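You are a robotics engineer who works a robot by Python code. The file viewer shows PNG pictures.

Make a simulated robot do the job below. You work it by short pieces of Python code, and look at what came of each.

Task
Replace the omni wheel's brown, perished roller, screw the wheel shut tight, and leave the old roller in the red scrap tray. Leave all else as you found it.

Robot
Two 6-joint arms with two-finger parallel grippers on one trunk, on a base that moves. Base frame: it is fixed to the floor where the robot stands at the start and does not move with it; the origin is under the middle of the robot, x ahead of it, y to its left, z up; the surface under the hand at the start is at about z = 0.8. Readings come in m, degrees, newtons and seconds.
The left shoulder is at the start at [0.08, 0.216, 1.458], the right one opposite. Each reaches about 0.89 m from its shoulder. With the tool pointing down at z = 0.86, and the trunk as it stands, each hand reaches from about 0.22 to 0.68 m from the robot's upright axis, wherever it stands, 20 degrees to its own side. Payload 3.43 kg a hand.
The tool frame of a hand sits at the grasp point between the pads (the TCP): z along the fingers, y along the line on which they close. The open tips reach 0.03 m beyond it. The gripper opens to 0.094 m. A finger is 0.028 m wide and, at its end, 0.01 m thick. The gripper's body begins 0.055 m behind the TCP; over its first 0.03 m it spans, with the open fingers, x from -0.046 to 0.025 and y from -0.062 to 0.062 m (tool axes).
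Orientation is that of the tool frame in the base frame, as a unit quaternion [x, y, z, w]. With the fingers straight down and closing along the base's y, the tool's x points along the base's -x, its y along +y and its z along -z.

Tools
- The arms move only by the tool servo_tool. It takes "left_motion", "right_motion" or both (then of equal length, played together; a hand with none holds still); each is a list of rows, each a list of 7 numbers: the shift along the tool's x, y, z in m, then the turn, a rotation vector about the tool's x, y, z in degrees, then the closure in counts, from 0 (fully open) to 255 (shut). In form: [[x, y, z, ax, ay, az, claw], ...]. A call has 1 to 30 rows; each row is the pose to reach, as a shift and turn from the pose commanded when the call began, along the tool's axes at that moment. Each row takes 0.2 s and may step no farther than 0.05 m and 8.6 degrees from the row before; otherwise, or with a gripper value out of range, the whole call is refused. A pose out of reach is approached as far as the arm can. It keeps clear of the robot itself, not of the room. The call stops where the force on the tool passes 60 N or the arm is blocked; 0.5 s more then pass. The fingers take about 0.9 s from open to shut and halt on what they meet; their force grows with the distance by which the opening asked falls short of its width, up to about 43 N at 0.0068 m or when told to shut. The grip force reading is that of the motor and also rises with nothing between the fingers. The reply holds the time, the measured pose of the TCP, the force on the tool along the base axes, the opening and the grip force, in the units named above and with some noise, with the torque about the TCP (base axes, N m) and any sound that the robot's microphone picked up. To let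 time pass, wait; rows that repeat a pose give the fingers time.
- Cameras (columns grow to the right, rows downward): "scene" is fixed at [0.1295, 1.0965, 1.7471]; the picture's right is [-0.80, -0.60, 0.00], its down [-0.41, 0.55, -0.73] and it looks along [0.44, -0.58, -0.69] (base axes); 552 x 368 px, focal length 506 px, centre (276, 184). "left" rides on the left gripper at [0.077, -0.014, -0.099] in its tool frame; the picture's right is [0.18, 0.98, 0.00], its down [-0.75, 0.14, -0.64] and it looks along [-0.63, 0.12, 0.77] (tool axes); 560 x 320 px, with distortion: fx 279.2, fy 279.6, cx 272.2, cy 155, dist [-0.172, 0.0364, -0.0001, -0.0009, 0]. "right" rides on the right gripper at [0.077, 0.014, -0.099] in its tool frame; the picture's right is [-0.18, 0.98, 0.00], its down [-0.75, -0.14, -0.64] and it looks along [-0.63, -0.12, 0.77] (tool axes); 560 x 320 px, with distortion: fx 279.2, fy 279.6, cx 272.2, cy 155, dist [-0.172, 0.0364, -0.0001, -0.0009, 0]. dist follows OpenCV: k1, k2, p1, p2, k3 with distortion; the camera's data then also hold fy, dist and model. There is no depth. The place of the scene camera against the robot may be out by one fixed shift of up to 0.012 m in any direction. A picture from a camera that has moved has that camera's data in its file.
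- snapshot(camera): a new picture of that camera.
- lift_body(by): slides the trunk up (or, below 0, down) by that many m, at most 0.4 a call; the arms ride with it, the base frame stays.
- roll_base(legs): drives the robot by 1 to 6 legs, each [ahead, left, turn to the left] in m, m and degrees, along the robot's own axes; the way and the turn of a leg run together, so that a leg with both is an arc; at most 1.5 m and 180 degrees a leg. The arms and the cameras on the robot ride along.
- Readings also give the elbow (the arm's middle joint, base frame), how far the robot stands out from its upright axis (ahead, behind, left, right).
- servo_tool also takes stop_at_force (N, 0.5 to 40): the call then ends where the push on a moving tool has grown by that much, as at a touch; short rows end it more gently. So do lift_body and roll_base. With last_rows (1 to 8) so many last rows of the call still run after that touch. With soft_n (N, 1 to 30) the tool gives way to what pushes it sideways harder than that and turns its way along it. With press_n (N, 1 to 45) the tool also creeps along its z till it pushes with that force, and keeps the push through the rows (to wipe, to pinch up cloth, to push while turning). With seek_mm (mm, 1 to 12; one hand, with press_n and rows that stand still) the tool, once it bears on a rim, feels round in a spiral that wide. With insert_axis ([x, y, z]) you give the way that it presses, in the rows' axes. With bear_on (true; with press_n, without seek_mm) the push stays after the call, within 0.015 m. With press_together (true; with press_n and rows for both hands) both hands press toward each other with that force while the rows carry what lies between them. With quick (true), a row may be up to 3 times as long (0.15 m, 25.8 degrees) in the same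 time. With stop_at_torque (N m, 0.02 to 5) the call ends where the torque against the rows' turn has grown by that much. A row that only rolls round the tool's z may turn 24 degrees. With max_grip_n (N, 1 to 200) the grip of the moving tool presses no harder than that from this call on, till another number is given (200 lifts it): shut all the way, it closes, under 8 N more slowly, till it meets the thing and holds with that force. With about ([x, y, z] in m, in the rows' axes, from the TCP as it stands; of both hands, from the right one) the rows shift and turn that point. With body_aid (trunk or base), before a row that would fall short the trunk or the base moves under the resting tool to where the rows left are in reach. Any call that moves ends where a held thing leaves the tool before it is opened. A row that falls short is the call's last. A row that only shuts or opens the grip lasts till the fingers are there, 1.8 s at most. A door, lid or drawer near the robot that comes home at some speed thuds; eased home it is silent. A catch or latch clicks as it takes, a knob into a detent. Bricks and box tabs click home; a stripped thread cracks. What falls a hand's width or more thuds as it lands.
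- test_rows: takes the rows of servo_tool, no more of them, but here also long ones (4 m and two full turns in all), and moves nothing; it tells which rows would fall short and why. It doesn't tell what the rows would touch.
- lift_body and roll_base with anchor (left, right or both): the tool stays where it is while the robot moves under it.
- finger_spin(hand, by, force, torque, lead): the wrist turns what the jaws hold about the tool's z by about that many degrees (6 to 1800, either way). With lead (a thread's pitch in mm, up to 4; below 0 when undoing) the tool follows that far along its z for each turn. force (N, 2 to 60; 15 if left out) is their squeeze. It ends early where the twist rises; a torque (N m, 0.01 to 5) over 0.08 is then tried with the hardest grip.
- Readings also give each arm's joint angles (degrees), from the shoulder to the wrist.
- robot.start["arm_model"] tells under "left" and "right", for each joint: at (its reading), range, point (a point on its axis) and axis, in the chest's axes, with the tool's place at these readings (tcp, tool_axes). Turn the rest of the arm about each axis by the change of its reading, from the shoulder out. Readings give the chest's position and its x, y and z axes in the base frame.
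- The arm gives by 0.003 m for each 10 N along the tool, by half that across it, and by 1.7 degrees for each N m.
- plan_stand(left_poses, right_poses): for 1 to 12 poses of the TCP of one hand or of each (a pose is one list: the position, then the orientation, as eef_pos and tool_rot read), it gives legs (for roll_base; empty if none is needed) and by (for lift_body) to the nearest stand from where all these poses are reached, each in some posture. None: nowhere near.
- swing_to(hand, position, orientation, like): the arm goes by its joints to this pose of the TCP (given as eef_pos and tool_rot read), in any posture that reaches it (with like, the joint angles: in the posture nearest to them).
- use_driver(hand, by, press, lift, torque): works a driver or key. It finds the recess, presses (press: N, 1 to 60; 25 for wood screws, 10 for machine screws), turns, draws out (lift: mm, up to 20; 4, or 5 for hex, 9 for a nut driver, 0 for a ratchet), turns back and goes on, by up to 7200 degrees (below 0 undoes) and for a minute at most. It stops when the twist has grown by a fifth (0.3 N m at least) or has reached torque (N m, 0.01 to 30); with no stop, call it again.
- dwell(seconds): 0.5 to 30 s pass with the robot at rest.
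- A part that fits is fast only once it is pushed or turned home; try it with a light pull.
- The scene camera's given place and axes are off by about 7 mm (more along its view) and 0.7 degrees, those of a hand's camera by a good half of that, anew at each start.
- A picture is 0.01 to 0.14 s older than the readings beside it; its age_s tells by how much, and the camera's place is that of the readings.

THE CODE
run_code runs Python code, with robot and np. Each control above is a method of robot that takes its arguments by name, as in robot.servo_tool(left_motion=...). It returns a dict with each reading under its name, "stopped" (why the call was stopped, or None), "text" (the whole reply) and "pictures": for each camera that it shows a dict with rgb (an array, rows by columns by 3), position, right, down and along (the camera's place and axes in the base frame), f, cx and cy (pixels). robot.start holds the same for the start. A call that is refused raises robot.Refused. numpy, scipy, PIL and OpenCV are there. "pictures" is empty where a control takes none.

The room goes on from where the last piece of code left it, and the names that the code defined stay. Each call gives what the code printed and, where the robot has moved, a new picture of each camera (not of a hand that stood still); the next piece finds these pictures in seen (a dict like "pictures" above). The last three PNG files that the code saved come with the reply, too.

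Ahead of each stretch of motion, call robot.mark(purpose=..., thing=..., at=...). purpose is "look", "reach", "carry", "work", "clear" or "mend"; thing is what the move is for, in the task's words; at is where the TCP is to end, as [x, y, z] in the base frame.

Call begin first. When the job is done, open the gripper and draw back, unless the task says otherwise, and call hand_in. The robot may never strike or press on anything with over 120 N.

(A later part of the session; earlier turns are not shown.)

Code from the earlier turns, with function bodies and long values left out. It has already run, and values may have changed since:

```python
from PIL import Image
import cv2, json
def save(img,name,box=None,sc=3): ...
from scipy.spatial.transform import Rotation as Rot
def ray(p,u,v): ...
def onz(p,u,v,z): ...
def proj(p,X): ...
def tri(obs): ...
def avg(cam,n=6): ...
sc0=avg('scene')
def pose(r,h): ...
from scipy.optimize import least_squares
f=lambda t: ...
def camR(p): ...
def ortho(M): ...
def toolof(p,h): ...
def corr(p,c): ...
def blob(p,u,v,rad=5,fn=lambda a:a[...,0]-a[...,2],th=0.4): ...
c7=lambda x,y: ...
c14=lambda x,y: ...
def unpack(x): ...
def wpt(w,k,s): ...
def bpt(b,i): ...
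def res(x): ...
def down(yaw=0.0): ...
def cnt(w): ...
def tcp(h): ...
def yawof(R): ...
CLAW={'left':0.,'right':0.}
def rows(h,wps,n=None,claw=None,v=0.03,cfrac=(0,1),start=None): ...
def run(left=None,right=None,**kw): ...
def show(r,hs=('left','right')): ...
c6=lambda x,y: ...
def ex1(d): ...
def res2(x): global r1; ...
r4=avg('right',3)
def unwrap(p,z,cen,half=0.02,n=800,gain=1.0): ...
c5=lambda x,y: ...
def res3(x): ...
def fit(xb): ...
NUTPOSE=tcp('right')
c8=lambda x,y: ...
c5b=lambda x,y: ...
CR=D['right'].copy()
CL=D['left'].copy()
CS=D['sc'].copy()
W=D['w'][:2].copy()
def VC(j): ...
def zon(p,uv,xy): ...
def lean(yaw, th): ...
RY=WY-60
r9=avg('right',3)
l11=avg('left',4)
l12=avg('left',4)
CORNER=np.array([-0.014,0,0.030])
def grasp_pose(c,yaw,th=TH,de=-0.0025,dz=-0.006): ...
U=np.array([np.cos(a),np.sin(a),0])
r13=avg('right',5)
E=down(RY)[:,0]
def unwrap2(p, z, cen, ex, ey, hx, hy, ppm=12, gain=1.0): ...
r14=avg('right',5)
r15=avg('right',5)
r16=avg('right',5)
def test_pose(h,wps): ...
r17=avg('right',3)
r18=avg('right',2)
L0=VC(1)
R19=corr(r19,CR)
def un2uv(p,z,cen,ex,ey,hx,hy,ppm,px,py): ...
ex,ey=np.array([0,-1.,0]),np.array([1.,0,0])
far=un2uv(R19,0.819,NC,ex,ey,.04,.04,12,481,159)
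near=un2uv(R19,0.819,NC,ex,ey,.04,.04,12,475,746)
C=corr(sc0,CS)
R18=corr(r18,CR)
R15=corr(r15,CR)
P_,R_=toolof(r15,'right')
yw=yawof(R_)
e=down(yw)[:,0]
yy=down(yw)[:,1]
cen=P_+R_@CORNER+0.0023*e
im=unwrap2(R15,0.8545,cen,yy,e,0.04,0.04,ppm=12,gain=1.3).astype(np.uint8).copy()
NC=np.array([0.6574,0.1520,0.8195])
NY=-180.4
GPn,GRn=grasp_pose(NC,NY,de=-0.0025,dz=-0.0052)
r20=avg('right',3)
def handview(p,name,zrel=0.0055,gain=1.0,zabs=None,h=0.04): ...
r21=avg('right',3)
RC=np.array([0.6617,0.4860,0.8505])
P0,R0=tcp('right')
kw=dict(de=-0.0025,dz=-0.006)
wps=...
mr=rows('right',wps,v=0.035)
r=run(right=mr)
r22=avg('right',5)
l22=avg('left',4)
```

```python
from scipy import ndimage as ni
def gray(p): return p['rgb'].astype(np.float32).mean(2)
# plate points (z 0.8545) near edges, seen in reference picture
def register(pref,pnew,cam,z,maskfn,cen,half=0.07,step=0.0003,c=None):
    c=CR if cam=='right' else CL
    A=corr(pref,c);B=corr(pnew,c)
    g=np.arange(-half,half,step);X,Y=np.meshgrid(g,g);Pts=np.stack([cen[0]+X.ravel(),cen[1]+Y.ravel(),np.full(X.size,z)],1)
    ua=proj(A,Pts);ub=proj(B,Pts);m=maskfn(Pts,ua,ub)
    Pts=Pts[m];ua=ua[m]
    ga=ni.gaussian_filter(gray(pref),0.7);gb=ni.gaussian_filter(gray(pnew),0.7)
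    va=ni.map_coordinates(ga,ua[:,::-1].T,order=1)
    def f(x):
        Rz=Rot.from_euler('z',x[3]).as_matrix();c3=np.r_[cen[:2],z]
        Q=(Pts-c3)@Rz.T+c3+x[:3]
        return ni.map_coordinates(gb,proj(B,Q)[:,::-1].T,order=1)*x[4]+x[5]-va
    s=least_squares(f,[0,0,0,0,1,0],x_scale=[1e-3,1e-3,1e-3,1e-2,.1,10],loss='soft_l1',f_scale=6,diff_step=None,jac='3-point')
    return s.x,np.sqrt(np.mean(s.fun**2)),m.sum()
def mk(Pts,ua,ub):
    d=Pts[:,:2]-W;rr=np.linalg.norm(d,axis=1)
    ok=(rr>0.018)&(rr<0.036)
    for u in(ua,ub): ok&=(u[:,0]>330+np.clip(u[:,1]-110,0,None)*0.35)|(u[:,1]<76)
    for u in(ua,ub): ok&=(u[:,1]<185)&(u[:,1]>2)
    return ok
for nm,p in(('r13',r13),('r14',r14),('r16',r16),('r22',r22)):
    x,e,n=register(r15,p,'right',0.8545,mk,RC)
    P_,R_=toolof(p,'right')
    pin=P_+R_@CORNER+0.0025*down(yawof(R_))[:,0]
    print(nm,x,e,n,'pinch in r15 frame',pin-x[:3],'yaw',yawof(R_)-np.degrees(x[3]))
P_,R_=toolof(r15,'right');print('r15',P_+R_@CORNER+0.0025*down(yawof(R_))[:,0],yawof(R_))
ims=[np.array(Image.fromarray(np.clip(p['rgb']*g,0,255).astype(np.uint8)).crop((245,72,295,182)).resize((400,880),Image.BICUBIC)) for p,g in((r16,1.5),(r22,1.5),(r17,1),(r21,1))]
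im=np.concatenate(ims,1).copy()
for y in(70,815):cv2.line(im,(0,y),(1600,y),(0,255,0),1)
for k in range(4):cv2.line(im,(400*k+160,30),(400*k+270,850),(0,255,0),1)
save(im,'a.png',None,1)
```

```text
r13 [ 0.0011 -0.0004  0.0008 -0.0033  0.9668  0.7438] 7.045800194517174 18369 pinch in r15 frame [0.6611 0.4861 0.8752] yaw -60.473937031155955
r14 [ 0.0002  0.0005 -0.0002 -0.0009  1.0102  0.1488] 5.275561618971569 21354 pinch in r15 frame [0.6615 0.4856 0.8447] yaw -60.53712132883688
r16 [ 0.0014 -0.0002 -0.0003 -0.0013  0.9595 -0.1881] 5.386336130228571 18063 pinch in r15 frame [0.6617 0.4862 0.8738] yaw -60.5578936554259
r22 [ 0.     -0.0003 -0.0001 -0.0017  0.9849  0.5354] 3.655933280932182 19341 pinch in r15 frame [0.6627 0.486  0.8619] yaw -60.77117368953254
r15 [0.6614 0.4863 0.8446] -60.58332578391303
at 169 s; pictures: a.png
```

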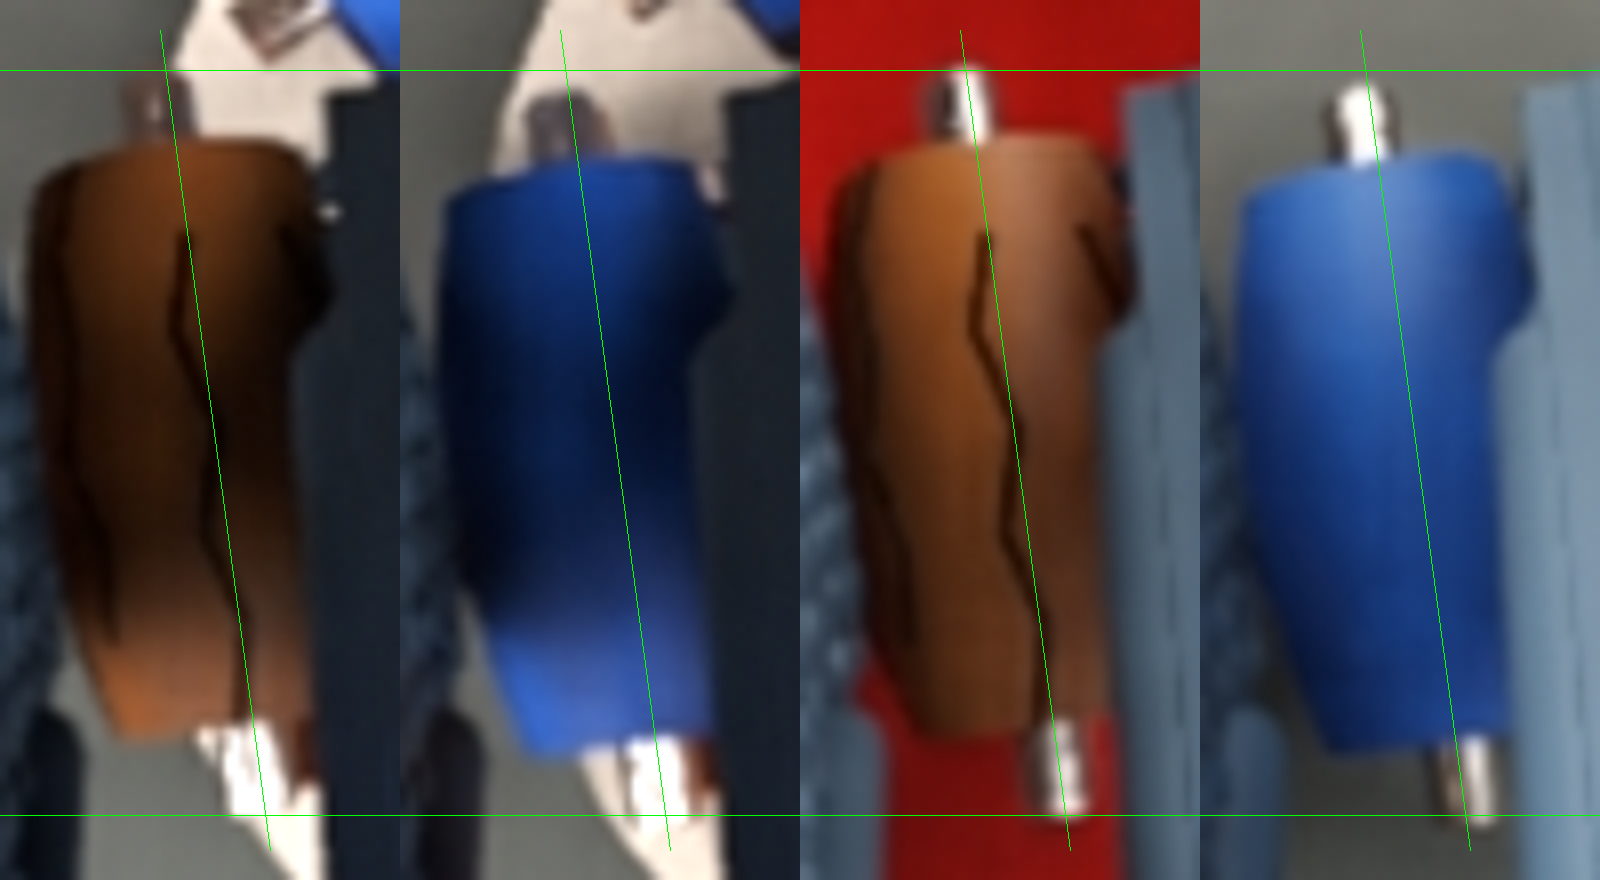

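```python
TGT=np.array([0.6614,0.4866,0.8446])
def pinch_now(n=4):
    p=avg('right',n);x,e,_=register(r15,p,'right',0.8545,mk,RC);P_,R_=toolof(p,'right')
    pin=P_+R_@CORNER+0.0025*down(yawof(R_))[:,0]-x[:3]
    print('pinch',pin,'err along',(pin-TGT)@E,'radial',(pin-TGT)@U,'up',pin[2]-TGT[2],'yaw',yawof(R_)-np.degrees(x[3]),'fit',e)
    return p,pin
def shift(h,ds,claw=None):
    P0,R0=tcp(h);c=CLAW[h] if claw is None else claw
    return [[*map(float,np.array(d)@R0),0,0,0,int(c)] for d in ds]
d=np.array([-0.0013,0.0006,0])
r=run(right=shift('right',[d*0.6+[0,0,-0.002],d+[0,0,-0.004],d+[0,0,-0.005]]))
r23,pin=pinch_now()
handview(r23,'b.png',zabs=0.8545,h=0.04,gain=1.2)
```

```text
t 169.9 stopped None {}
right pos [0.6673 0.4782 0.8898] read [0.6657, 0.4785, 0.8888] yaw -60.9 z [-0.3002  0.5426 -0.7845] F [0.3, -0.2, -1.1] T [0.01, -0.03, 0.02] open 0.0201 grip 15.7 q [-16.2, 19.3, 0.0, 63.3, 37.2, -91.9, 75.3]
pinch [0.661  0.4868 0.857 ] err along 0.00037719623790863864 radial 0.0002123975497264747 up 0.012394826928445402 yaw -60.75717742622681 fit 3.887460527201243
pinch point [0.6624 0.4871 0.8576] yaw -60.85367324592007
at 170 s; pictures: scene, right, b.png
```

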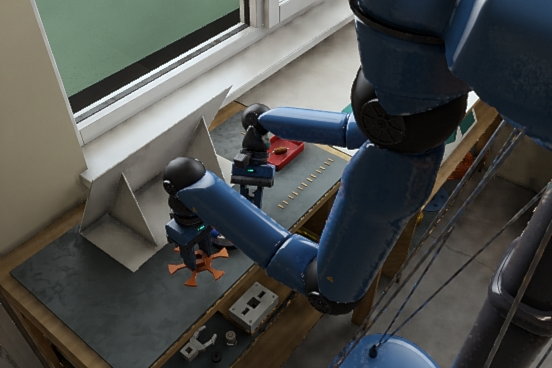

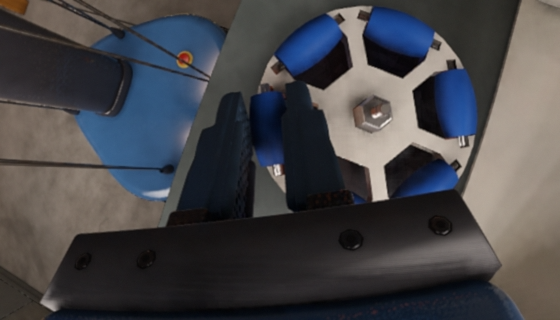

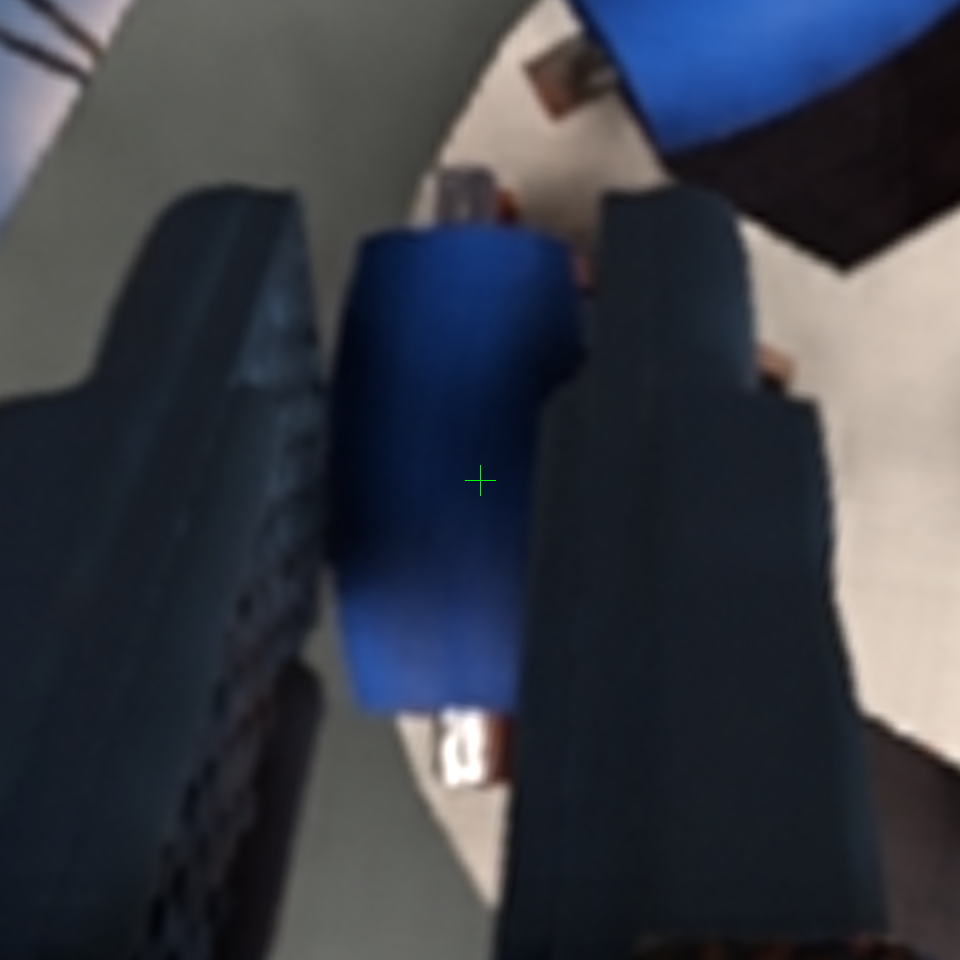

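```python
d=-0.0003*E-0.0002*U
r=run(right=shift('right',[d+[0,0,-z] for z in(0.0015,0.003,0.0045,0.006,0.0075,0.009,0.0105,0.012,0.013,0.014,0.015)]),stop_at_force=3)
r24,pin=pinch_now();l24=avg('left',4)
handview(r24,'b.png',zabs=0.8545,h=0.04,gain=1.2)
save(l24['rgb'],'c.png',(0,20,110,130),9)
```

```text
t 172.6 stopped stopped in row 11 (right hand): the force on the tool changed by as much as was asked; the commanded pose now lies on the row's line, as far along as the tool got {}
right pos [0.6676 0.4778 0.8755] read [0.6661, 0.4769, 0.877] yaw -60.9 z [-0.2984  0.5432 -0.7848] F [1.0, 0.0, 1.1] T [-0.01, 0.01, 0.01] open 0.0201 grip 16.3 q [-16.1, 20.1, 0.0, 59.7, 37.1, -89.7, 73.6]
pinch [0.6617 0.4862 0.8439] err along -0.00047856083312608244 radial -0.0001186097683875396 up -0.0007432611370751241 yaw -60.84596517401243 fit 4.016714899154346
pinch point [0.6628 0.4867 0.8433] yaw -60.94151260781617
at 173 s; pictures: scene, right, b.png, c.png
```

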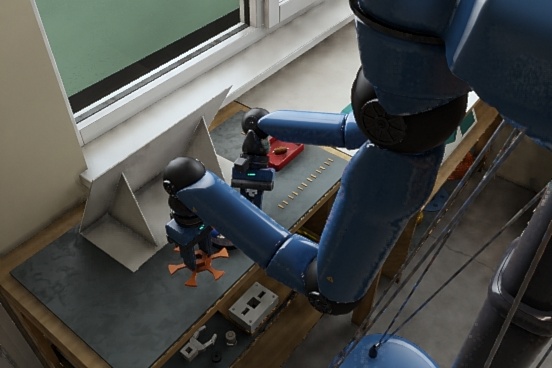

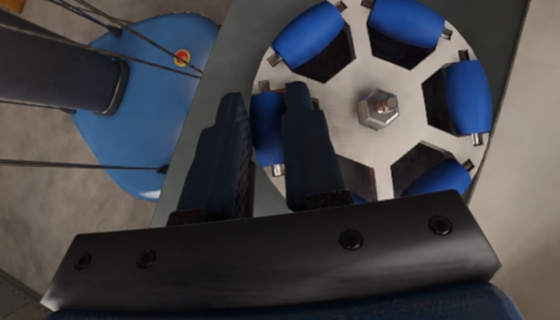

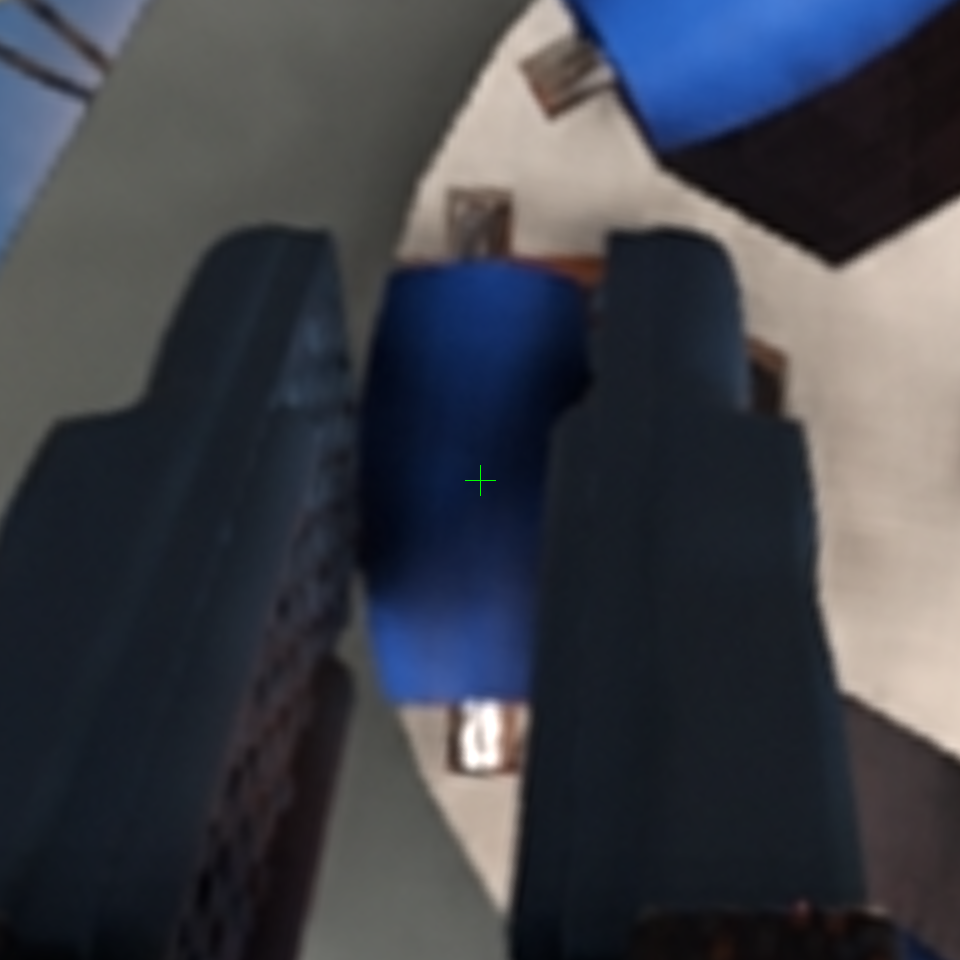

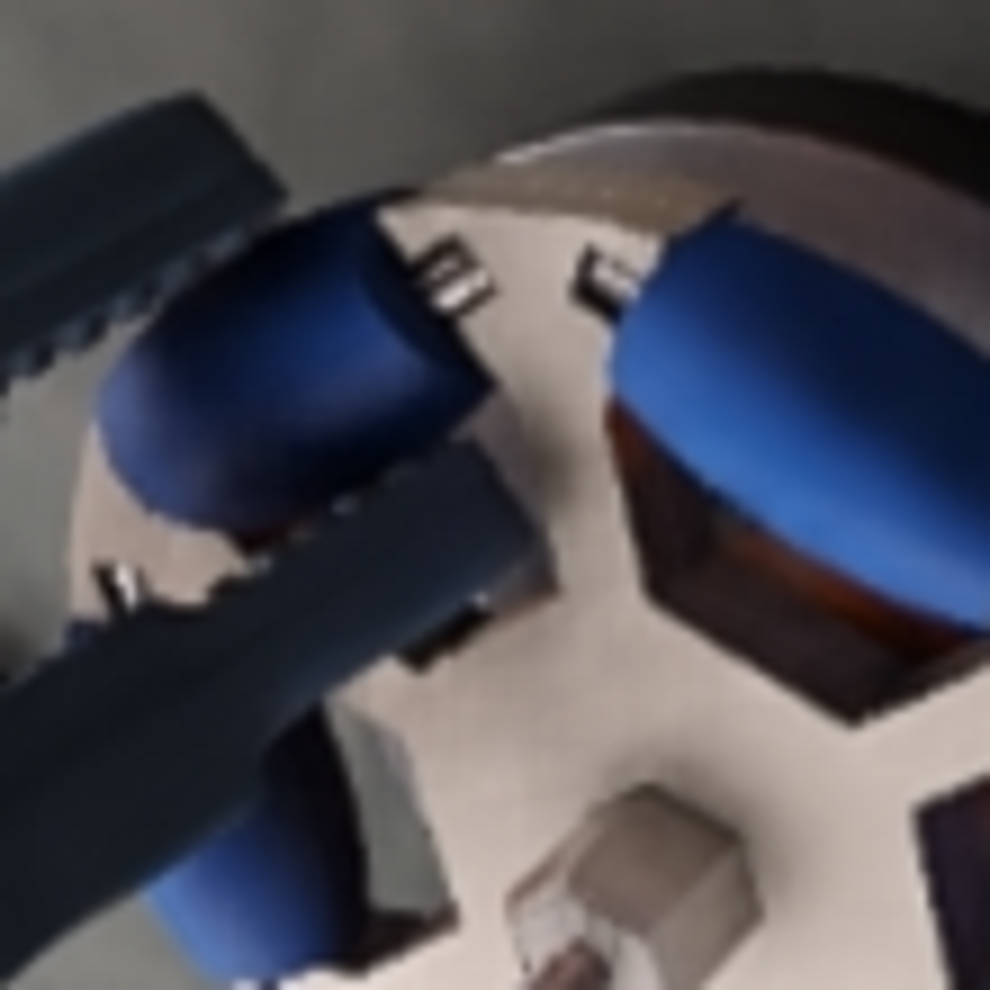

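```python
robot.mark(purpose="clear",thing="new blue roller",at=[0.667,0.477,0.91])
c=int(round(cnt(0.026)))
r=run(right=[[0,0,0,0,0,0,c]])
r=run(right=shift('right',[[0,0,z] for z in(0.003,0.009,0.017,0.026,0.032)]),stop_at_force=5)
r25=avg('right',4);l25=avg('left',4)
save(r25['rgb'],'a.png',(245,10,475,210),5)
save(l25['rgb'],'b.png',(0,0,170,190),6)
```

```text
t 173.4 stopped None {'left_mean force': [-0.02, -0.14, -0.22], 'right_mean force': [-0.01, 0.31, 0.48]}
right pos [0.6665 0.4774 0.8772] read [0.666, 0.4757, 0.8764] yaw -60.8 z [-0.2996  0.5417 -0.7854] F [0.5, -0.6, 0.8] T [-0.01, 0.0, -0.02] open 0.0263 grip 0.0 q [-16.0, 20.0, 0.0, 59.9, 37.1, -89.8, 73.6]
t 175.2 stopped None {}
right pos [0.667  0.4776 0.9092] read [0.6657, 0.4768, 0.9087] yaw -60.9 z [-0.2986  0.5407 -0.7865] F [-0.2, -0.4, 0.0] T [0.01, 0.01, -0.01] open 0.0263 grip 0.1 q [-16.1, 18.5, 0.0, 68.0, 37.3, -95.0, 77.7]
at 175 s; pictures: scene, right, a.png, b.png
```

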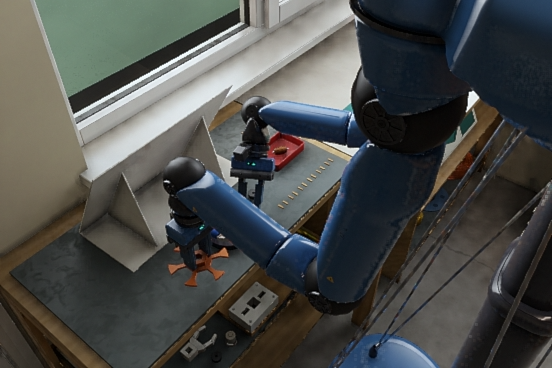

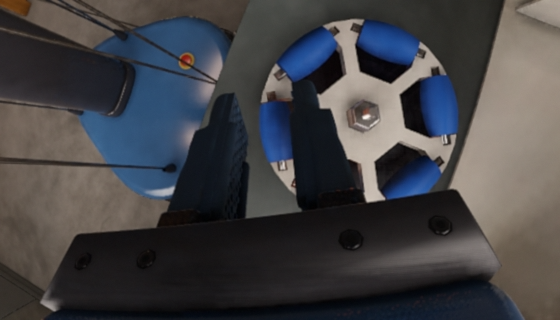

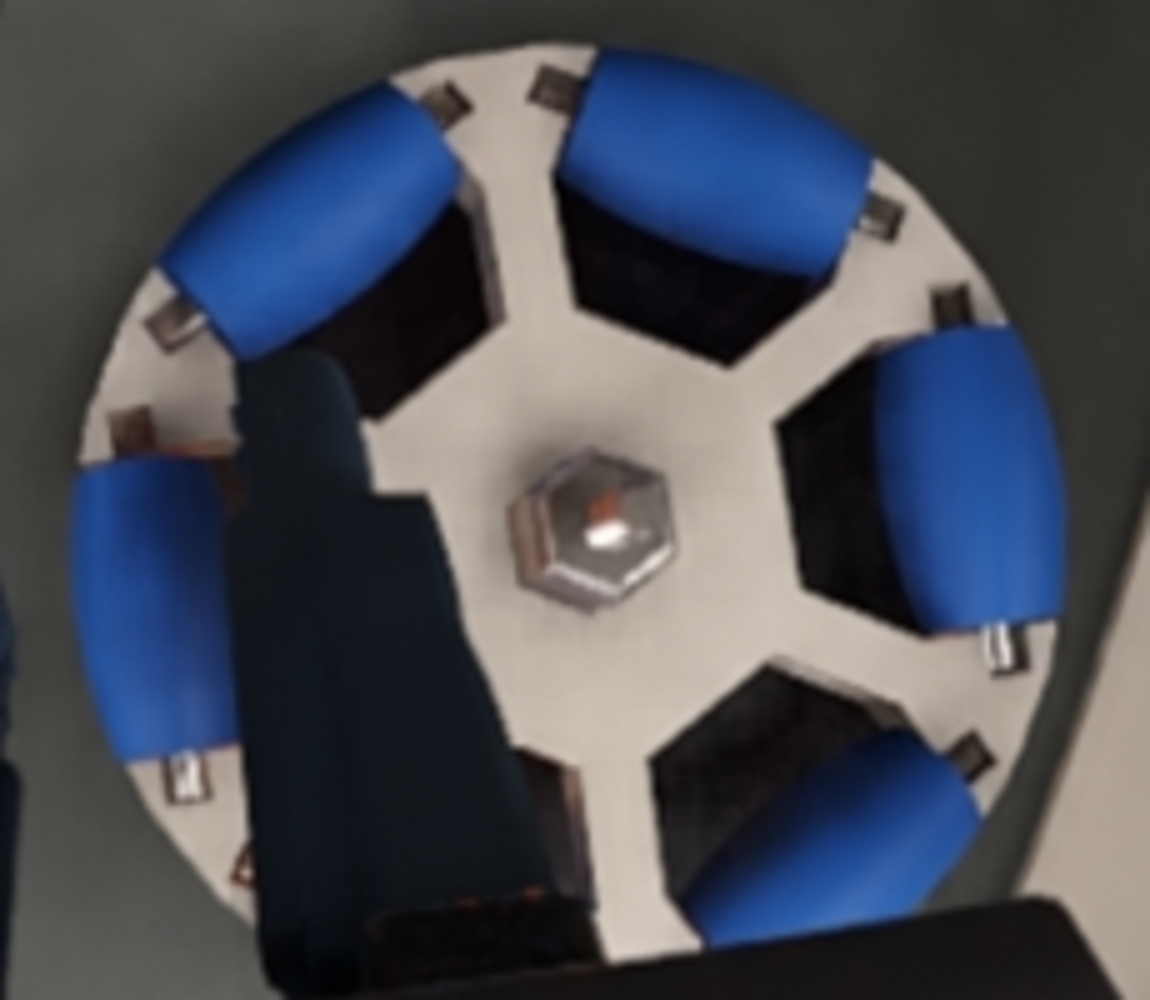

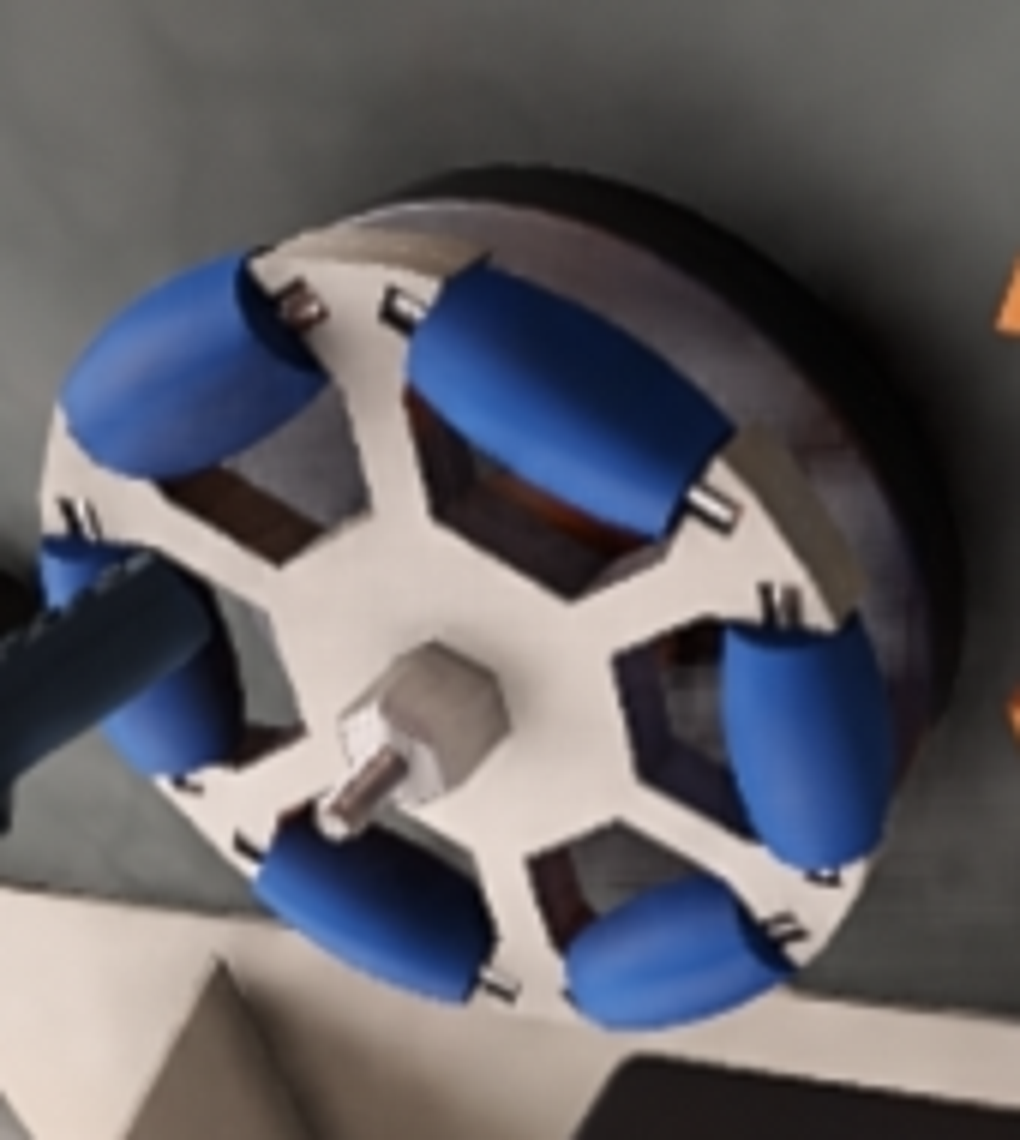

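```python
mr=rows('right',[([0.675,0.42,0.92],lean(-45,30)),([0.705,0.35,0.92],lean(-5,12)),([0.728,0.33,0.915],down(30))],v=0.045,claw=cnt(0.041))
n=len(mr)
CU=np.array([0.7070,0.5118,0.9362])
ml=rows('left',[([0.685,0.58,0.94],down(-0.6)),(CU,down(-0.6))],n=n-5)
ml=[[0,0,0,0,0,0,255]]*5+ml
print(n,robot.test_rows(right_motion=mr,left_motion=ml)['text'])
robot.mark(purpose="carry",thing="omni wheel's cover",at=[0.707,0.5118,0.8915])
r=run(left=ml,right=mr,max_grip_n=35)
l26=avg('left',5);r26=avg('right',3)
save(l26['rgb'],'b.png',(140,0,420,200),4.5)
a=Image.fromarray(l26['rgb'].astype(np.uint8));b=Image.fromarray(l12['rgb'].astype(np.uint8))
im=np.stack([gray(l12),gray(l26),gray(l26)],-1)
save(np.clip(im*1.3,0,255),'c.png',(140,0,420,200),4.5)
```

```text
16 every row is in reach
t 178.9 stopped None {}
left pos [0.7069 0.5119 0.9363] read [0.7082, 0.5099, 0.9358] yaw -0.9 z [ 0.0032 -0.0004 -1.    ] F [-0.1, 0.0, -0.2] T [0.0, 0.02, 0.03] open 0.0332 grip 33.0 q [-20.2, 16.1, 0.0, 84.4, 0.0, -100.3, 19.1]
right pos [0.7281 0.3297 0.9148] read [0.7279, 0.3283, 0.9145] yaw 30.2 z [-0.0008 -0.0044 -1.    ] F [-0.7, 0.5, -0.8] T [-0.02, 0.01, 0.01] open 0.0403 grip 0.1 q [-11.7, 16.2, 0.0, 80.3, -0.2, -96.6, -18.3]
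at 179 s; pictures: scene, right, left, b.png, c.png
```

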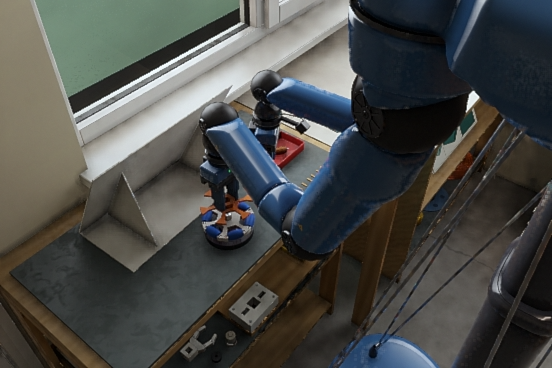

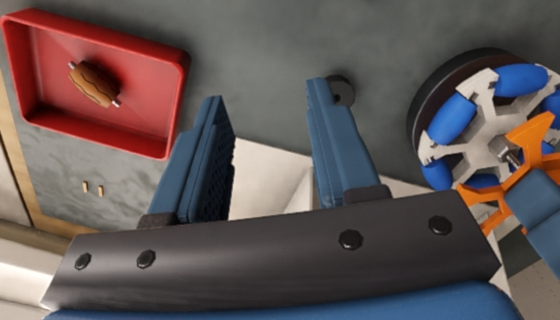

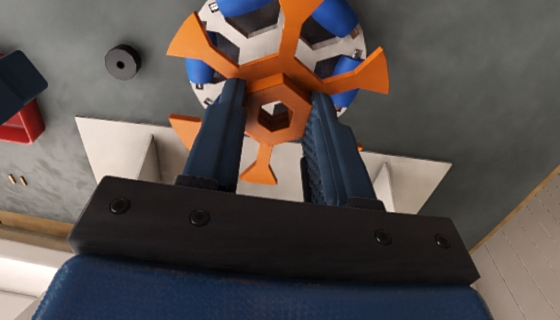

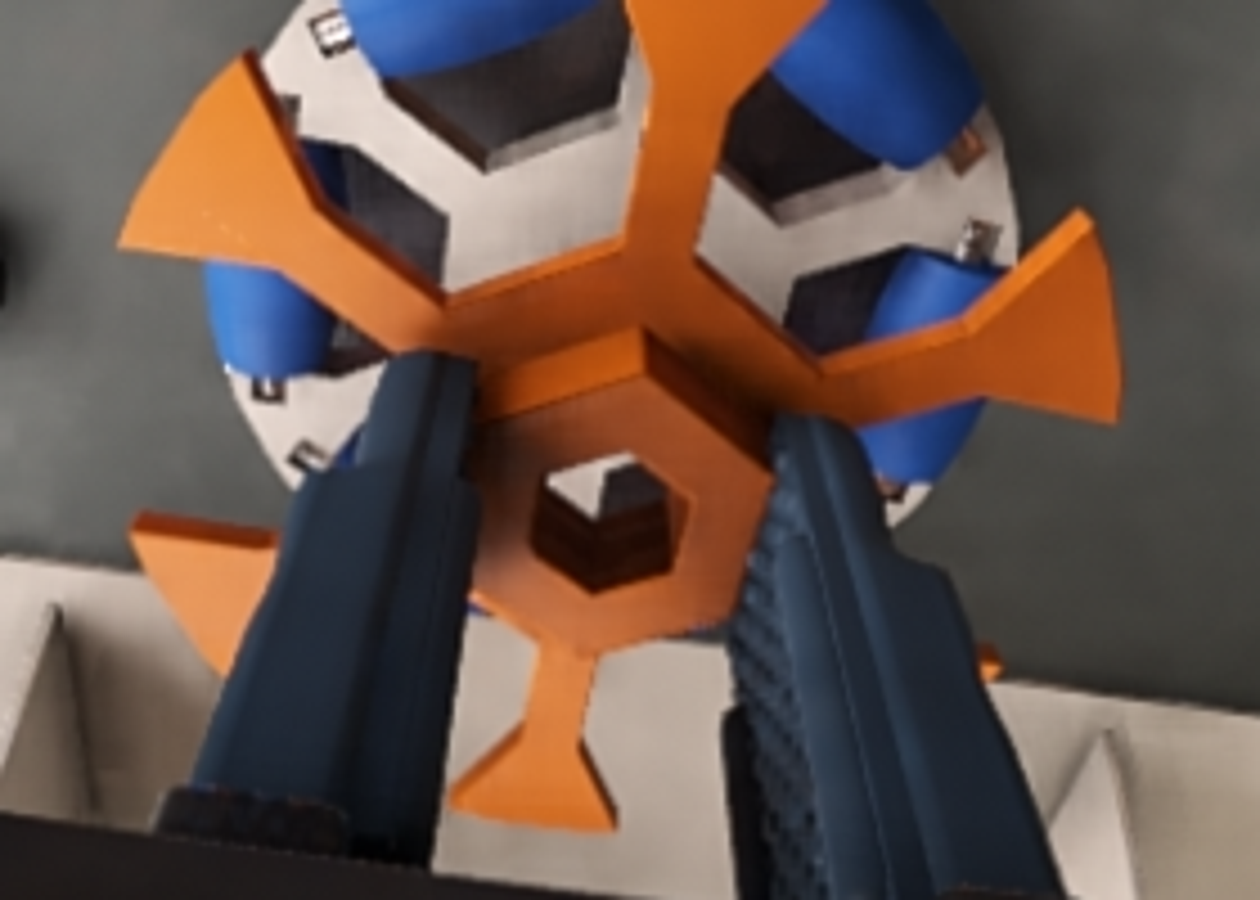

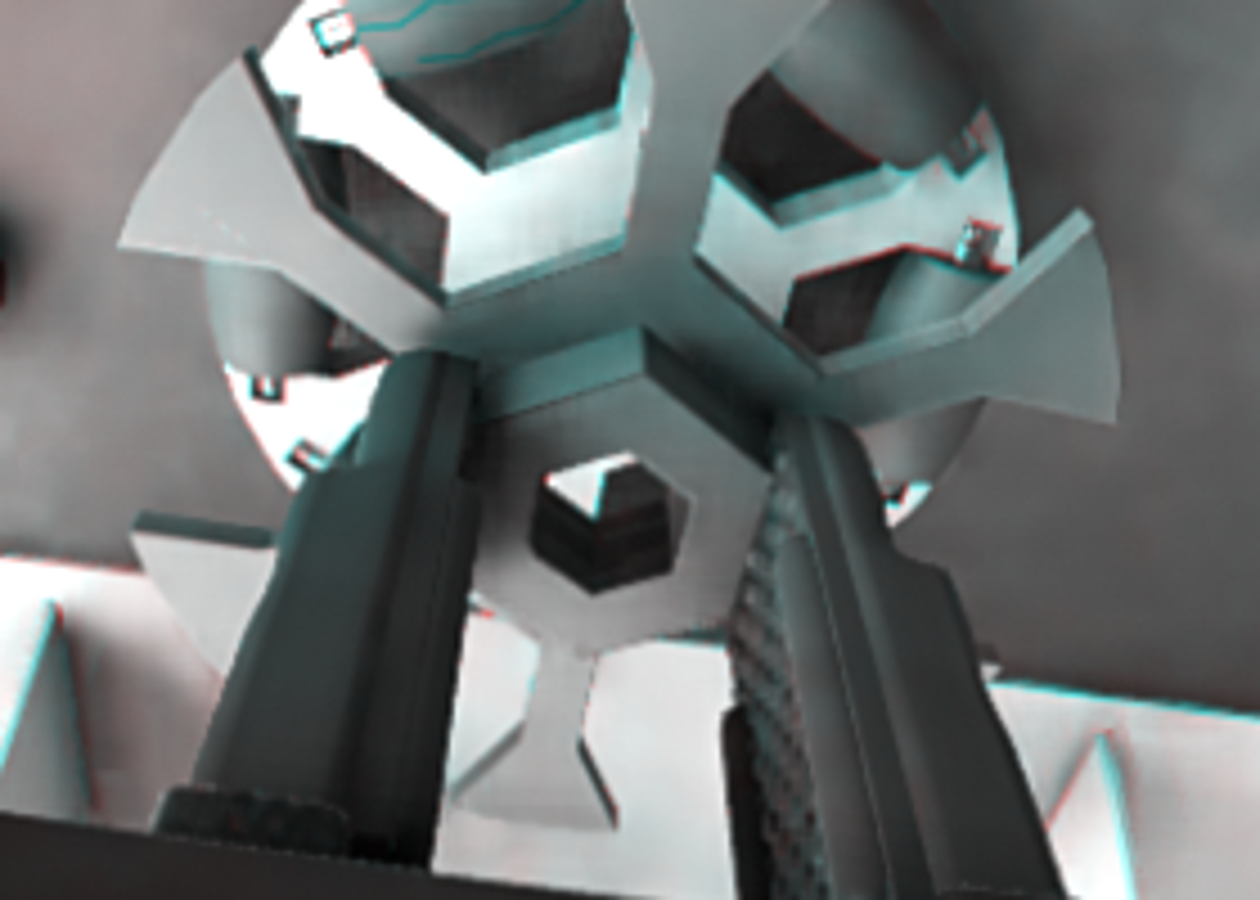

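```python
m=[[0.0002,0.0003,z,0,0,-0.4,255] for z in(0.004,0.009,0.014,0.019,0.023,0.027,0.030,0.033,0.036,0.039,0.041,0.043,0.0445,0.046,0.0475)]
r=run(left=m,stop_at_force=5)
l27=avg('left',5);r27=avg('right',4)
im=np.stack([gray(l11),gray(l27),gray(l27)],-1)
save(np.clip(im*1.3,0,255),'c.png',(140,0,420,200),4.5)
save(r27['rgb'],'a.png',(400,35,560,200),6)
```

```text
t 182.6 stopped stopped in row 15 (left hand): the force on the tool changed by as much as was asked; the commanded pose now lies on the row's line, as far along as the tool got {}
left pos [0.7066 0.5135 0.8916] read [0.708, 0.5113, 0.8923] yaw -0.4 z [ 0.0044 -0.0003 -1.    ] F [0.0, 0.5, 1.8] T [0.03, -0.05, 0.01] open 0.0332 grip 32.7 q [-20.2, 16.1, 0.0, 76.5, -0.1, -92.4, 19.6]
at 183 s; pictures: scene, left, c.png, a.png
```

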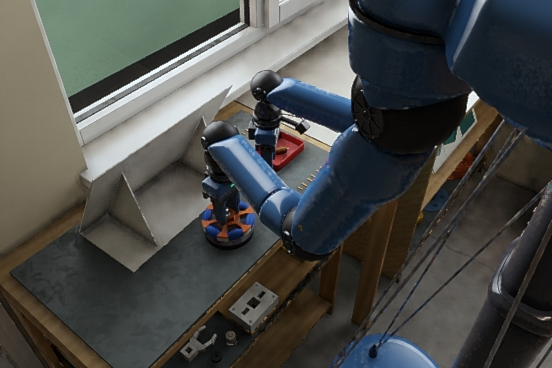

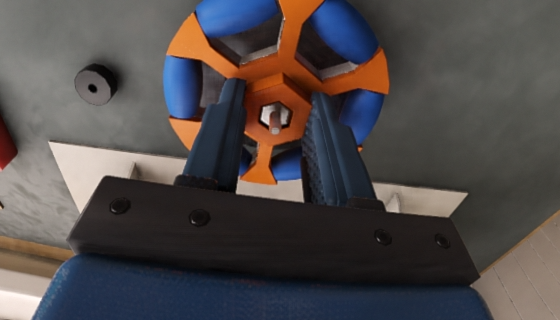

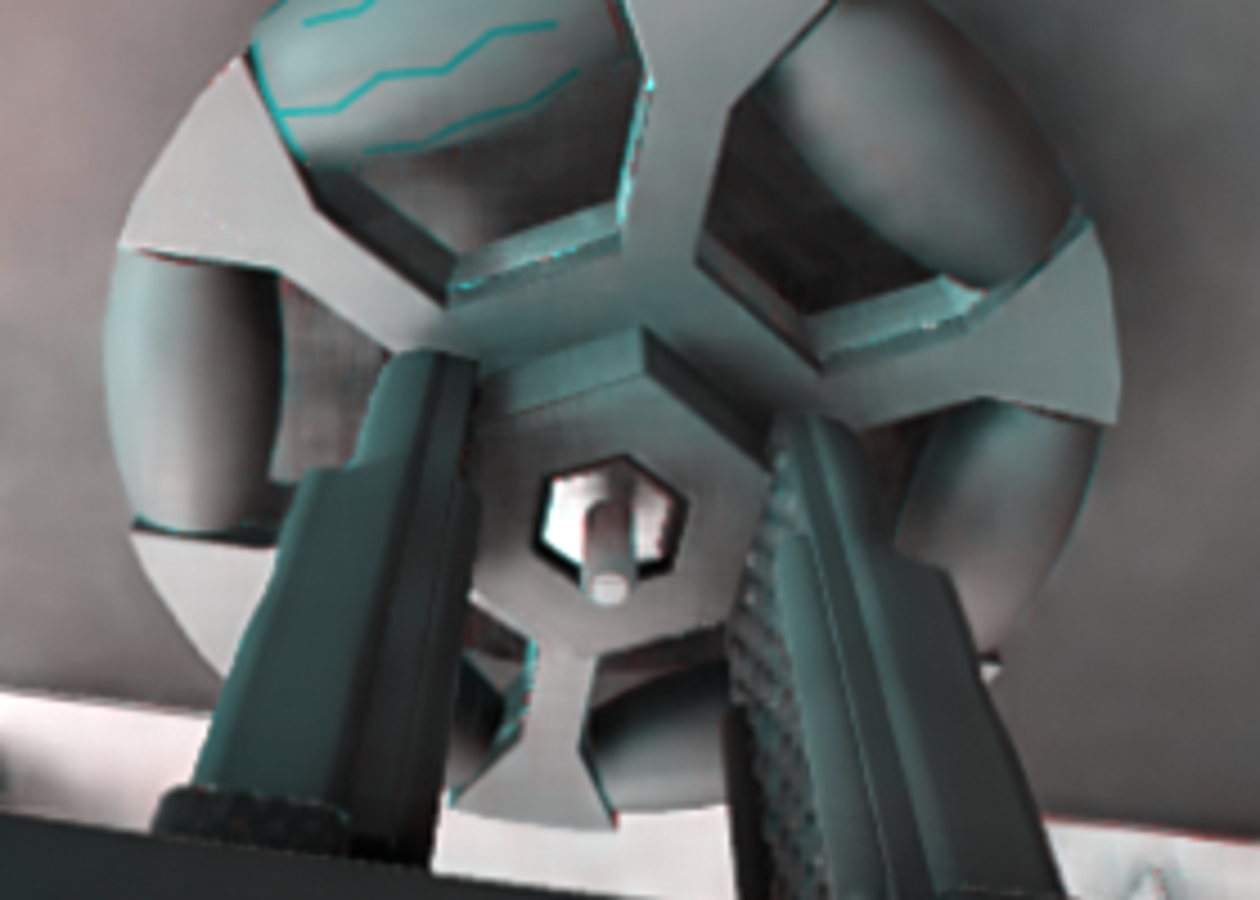

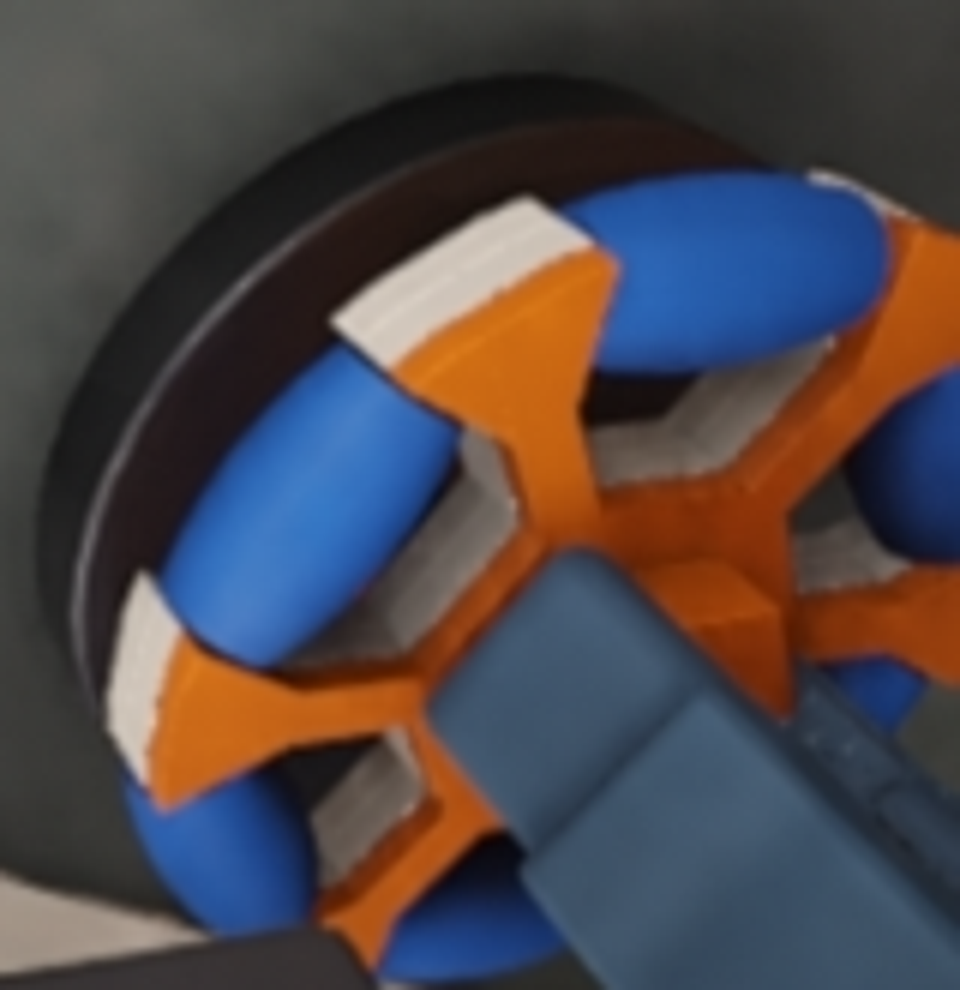

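```python
robot.mark(purpose="clear",thing="omni wheel's cover",at=[0.64,0.71,0.92])
r=run(left=[[0,0,0,0,0,0,int(cnt(0.046))]])
P0,R0=tcp('left')
ml=rows('left',[(P0+[0,0,0.018],R0),(P0+[-0.003,0.008,0.04],down(-2)),([0.68,0.61,0.935],down(-15)),([0.64,0.71,0.92],down(-32))],v=0.035,claw=0,cfrac=(0.3,1.0))
n=len(ml)
NP=NUTPOSE[0]
mr=rows('right',[([NP[0]-0.001,NP[1]-0.006,0.885],down(30.3)),([NP[0],NP[1]-0.0005,0.864],down(30.3))],n=5)
mr=[[0,0,0,0,0,0,CLAW['right']]]*(n-4)+mr
print(n,robot.test_rows(right_motion=mr,left_motion=ml+[ml[-1]])['text'])
robot.mark(purpose="reach",thing="omni wheel's thumb nut",at=[float(x) for x in NP])
r=run(left=ml,right=mr)
r28=avg('right',5);l28=avg('left',4)
R28=corr(r28,CR)
im=unwrap2(R28,0.8245,NP,np.array([0,-1.,0]),np.array([1.,0,0]),0.03,0.03,ppm=12,gain=2).astype(np.uint8).copy();cv2.drawMarker(im,(360,360),(0,255,0),cv2.MARKER_CROSS,30,1)
R9=corr(r9,CR);P9=toolof(r9,'right')[0]
im2=unwrap2(R9,P9[2]-0.019,P9,np.array([0,-1.,0]),np.array([1.,0,0]),0.03,0.03,ppm=12,gain=2).astype(np.uint8).copy();cv2.drawMarker(im2,(360,360),(0,255,0),cv2.MARKER_CROSS,30,1)
save(np.concatenate([im,im2],1),'a.png',None,1)
```

```text
t 183.5 stopped None {'left_mean force': [0.7, -0.53, 0.45], 'right_mean force': [-0.03, -0.1, 0.03]}
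left pos [0.7061 0.512  0.8916] read [0.7072, 0.5121, 0.8924] yaw -0.5 z [ 0.0019  0.0002 -1.    ] F [0.1, 0.5, 0.4] T [0.02, -0.02, -0.01] open 0.0461 grip 0.0 q [-20.1, 15.9, 0.0, 76.7, -0.1, -92.4, 19.5]
10 every row is in reach
t 186.2 stopped None {}
left pos [0.6381 0.7114 0.9195] read [0.6404, 0.7094, 0.9204] yaw -31.6 z [ 0.0013 -0.0002 -1.    ] F [0.1, -0.5, -0.2] T [0.01, 0.02, 0.03] open 0.0939 grip 0.1 q [6.6, 1.0, 0.0, 101.0, 0.0, -101.8, -38.3]
right pos [0.7337 0.3863 0.8635] read [0.7342, 0.3847, 0.8627] yaw 30.1 z [-0.0015 -0.0042 -1.    ] F [0.3, 0.3, 0.3] T [0.01, 0.01, -0.03] open 0.0403 grip 0.0 q [-18.1, 21.0, 0.0, 64.1, -0.2, -85.2, -11.8]
at 186 s; pictures: scene, right, left, a.png
```

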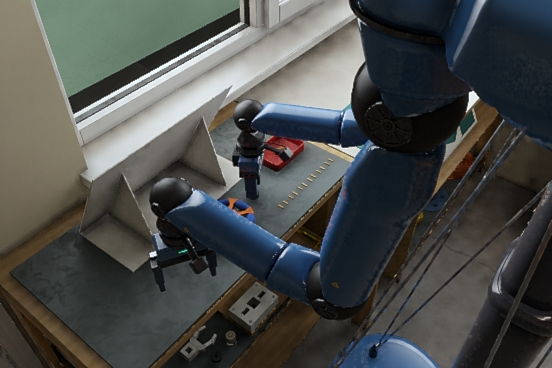

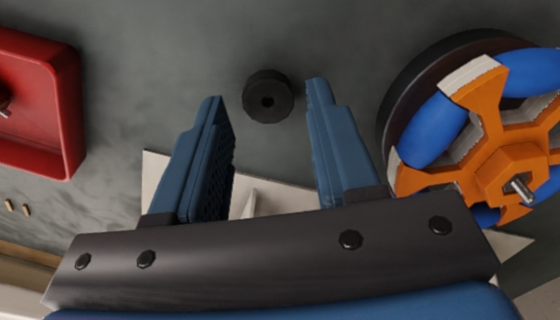

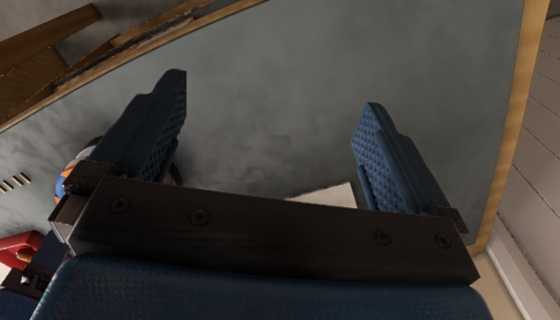

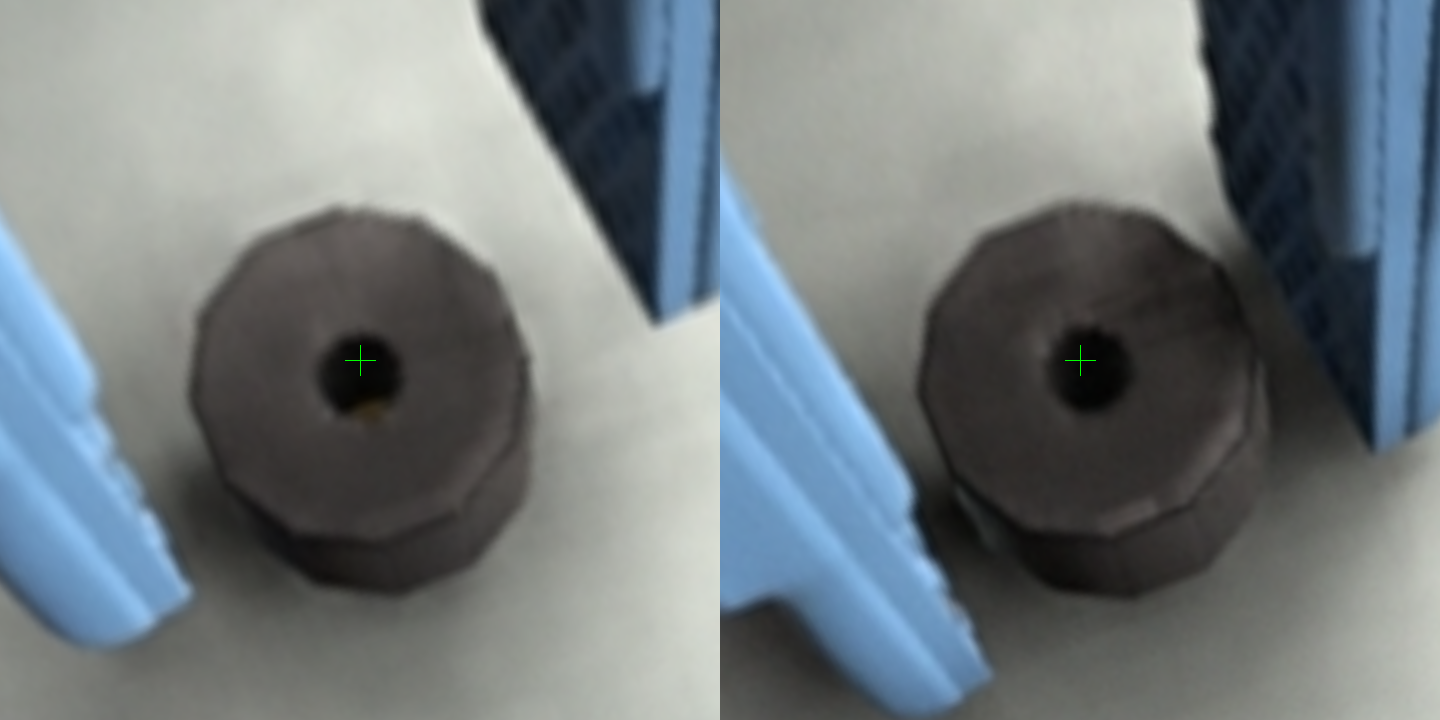

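```python
mr=rows('right',[([0.7339,0.3858,0.8436],down(30.3))],n=4,claw=cnt(0.037))
r=run(right=mr,stop_at_force=5)
r=run(right=[[0,0,0,0,0,0,255]],max_grip_n=25)
r29=avg('right',4)
def toolview(p,zt,gain=2,h=0.025):
    Q=corr(p,CR);P_,R_=toolof(p,'right');cen=P_+R_[:,2]*zt
    im=unwrap2(Q,cen[2],cen,R_[:,1],R_[:,0],h,h,ppm=14,gain=gain).astype(np.uint8).copy();c=im.shape[0]//2
    cv2.drawMarker(im,(c,c),(0,255,0),cv2.MARKER_CROSS,30,1);cv2.circle(im,(c,c),196,(0,255,0),1);return im
save(np.concatenate([toolview(r29,0.0203),toolview(r4,0.0198)],1),'a.png',None,1)
```

```text
t 187.5 stopped None {}
right pos [0.7356 0.3855 0.8457] read [0.7346, 0.3838, 0.8425] yaw 30.6 z [-0.0018  0.009  -1.    ] F [0.1, 0.3, 0.3] T [0.02, -0.01, 0.02] open 0.0371 grip 0.0 q [-17.7, 21.8, 0.0, 59.2, 0.5, -80.9, -12.8]
t 188.5 stopped None {'left_mean force': [-0.09, 0.23, 0.09], 'right_mean force': [-0.12, -0.02, 0.31]}
right pos [0.7334 0.384  0.8436] read [0.7342, 0.3834, 0.8422] yaw 30.5 z [ 0.0025  0.0019 -1.    ] F [0.4, 0.3, -0.4] T [0.02, 0.02, -0.02] open 0.026 grip 24.3 q [-17.9, 21.7, 0.0, 59.4, 0.1, -80.8, -12.5]
at 189 s; pictures: scene, right, a.png
```

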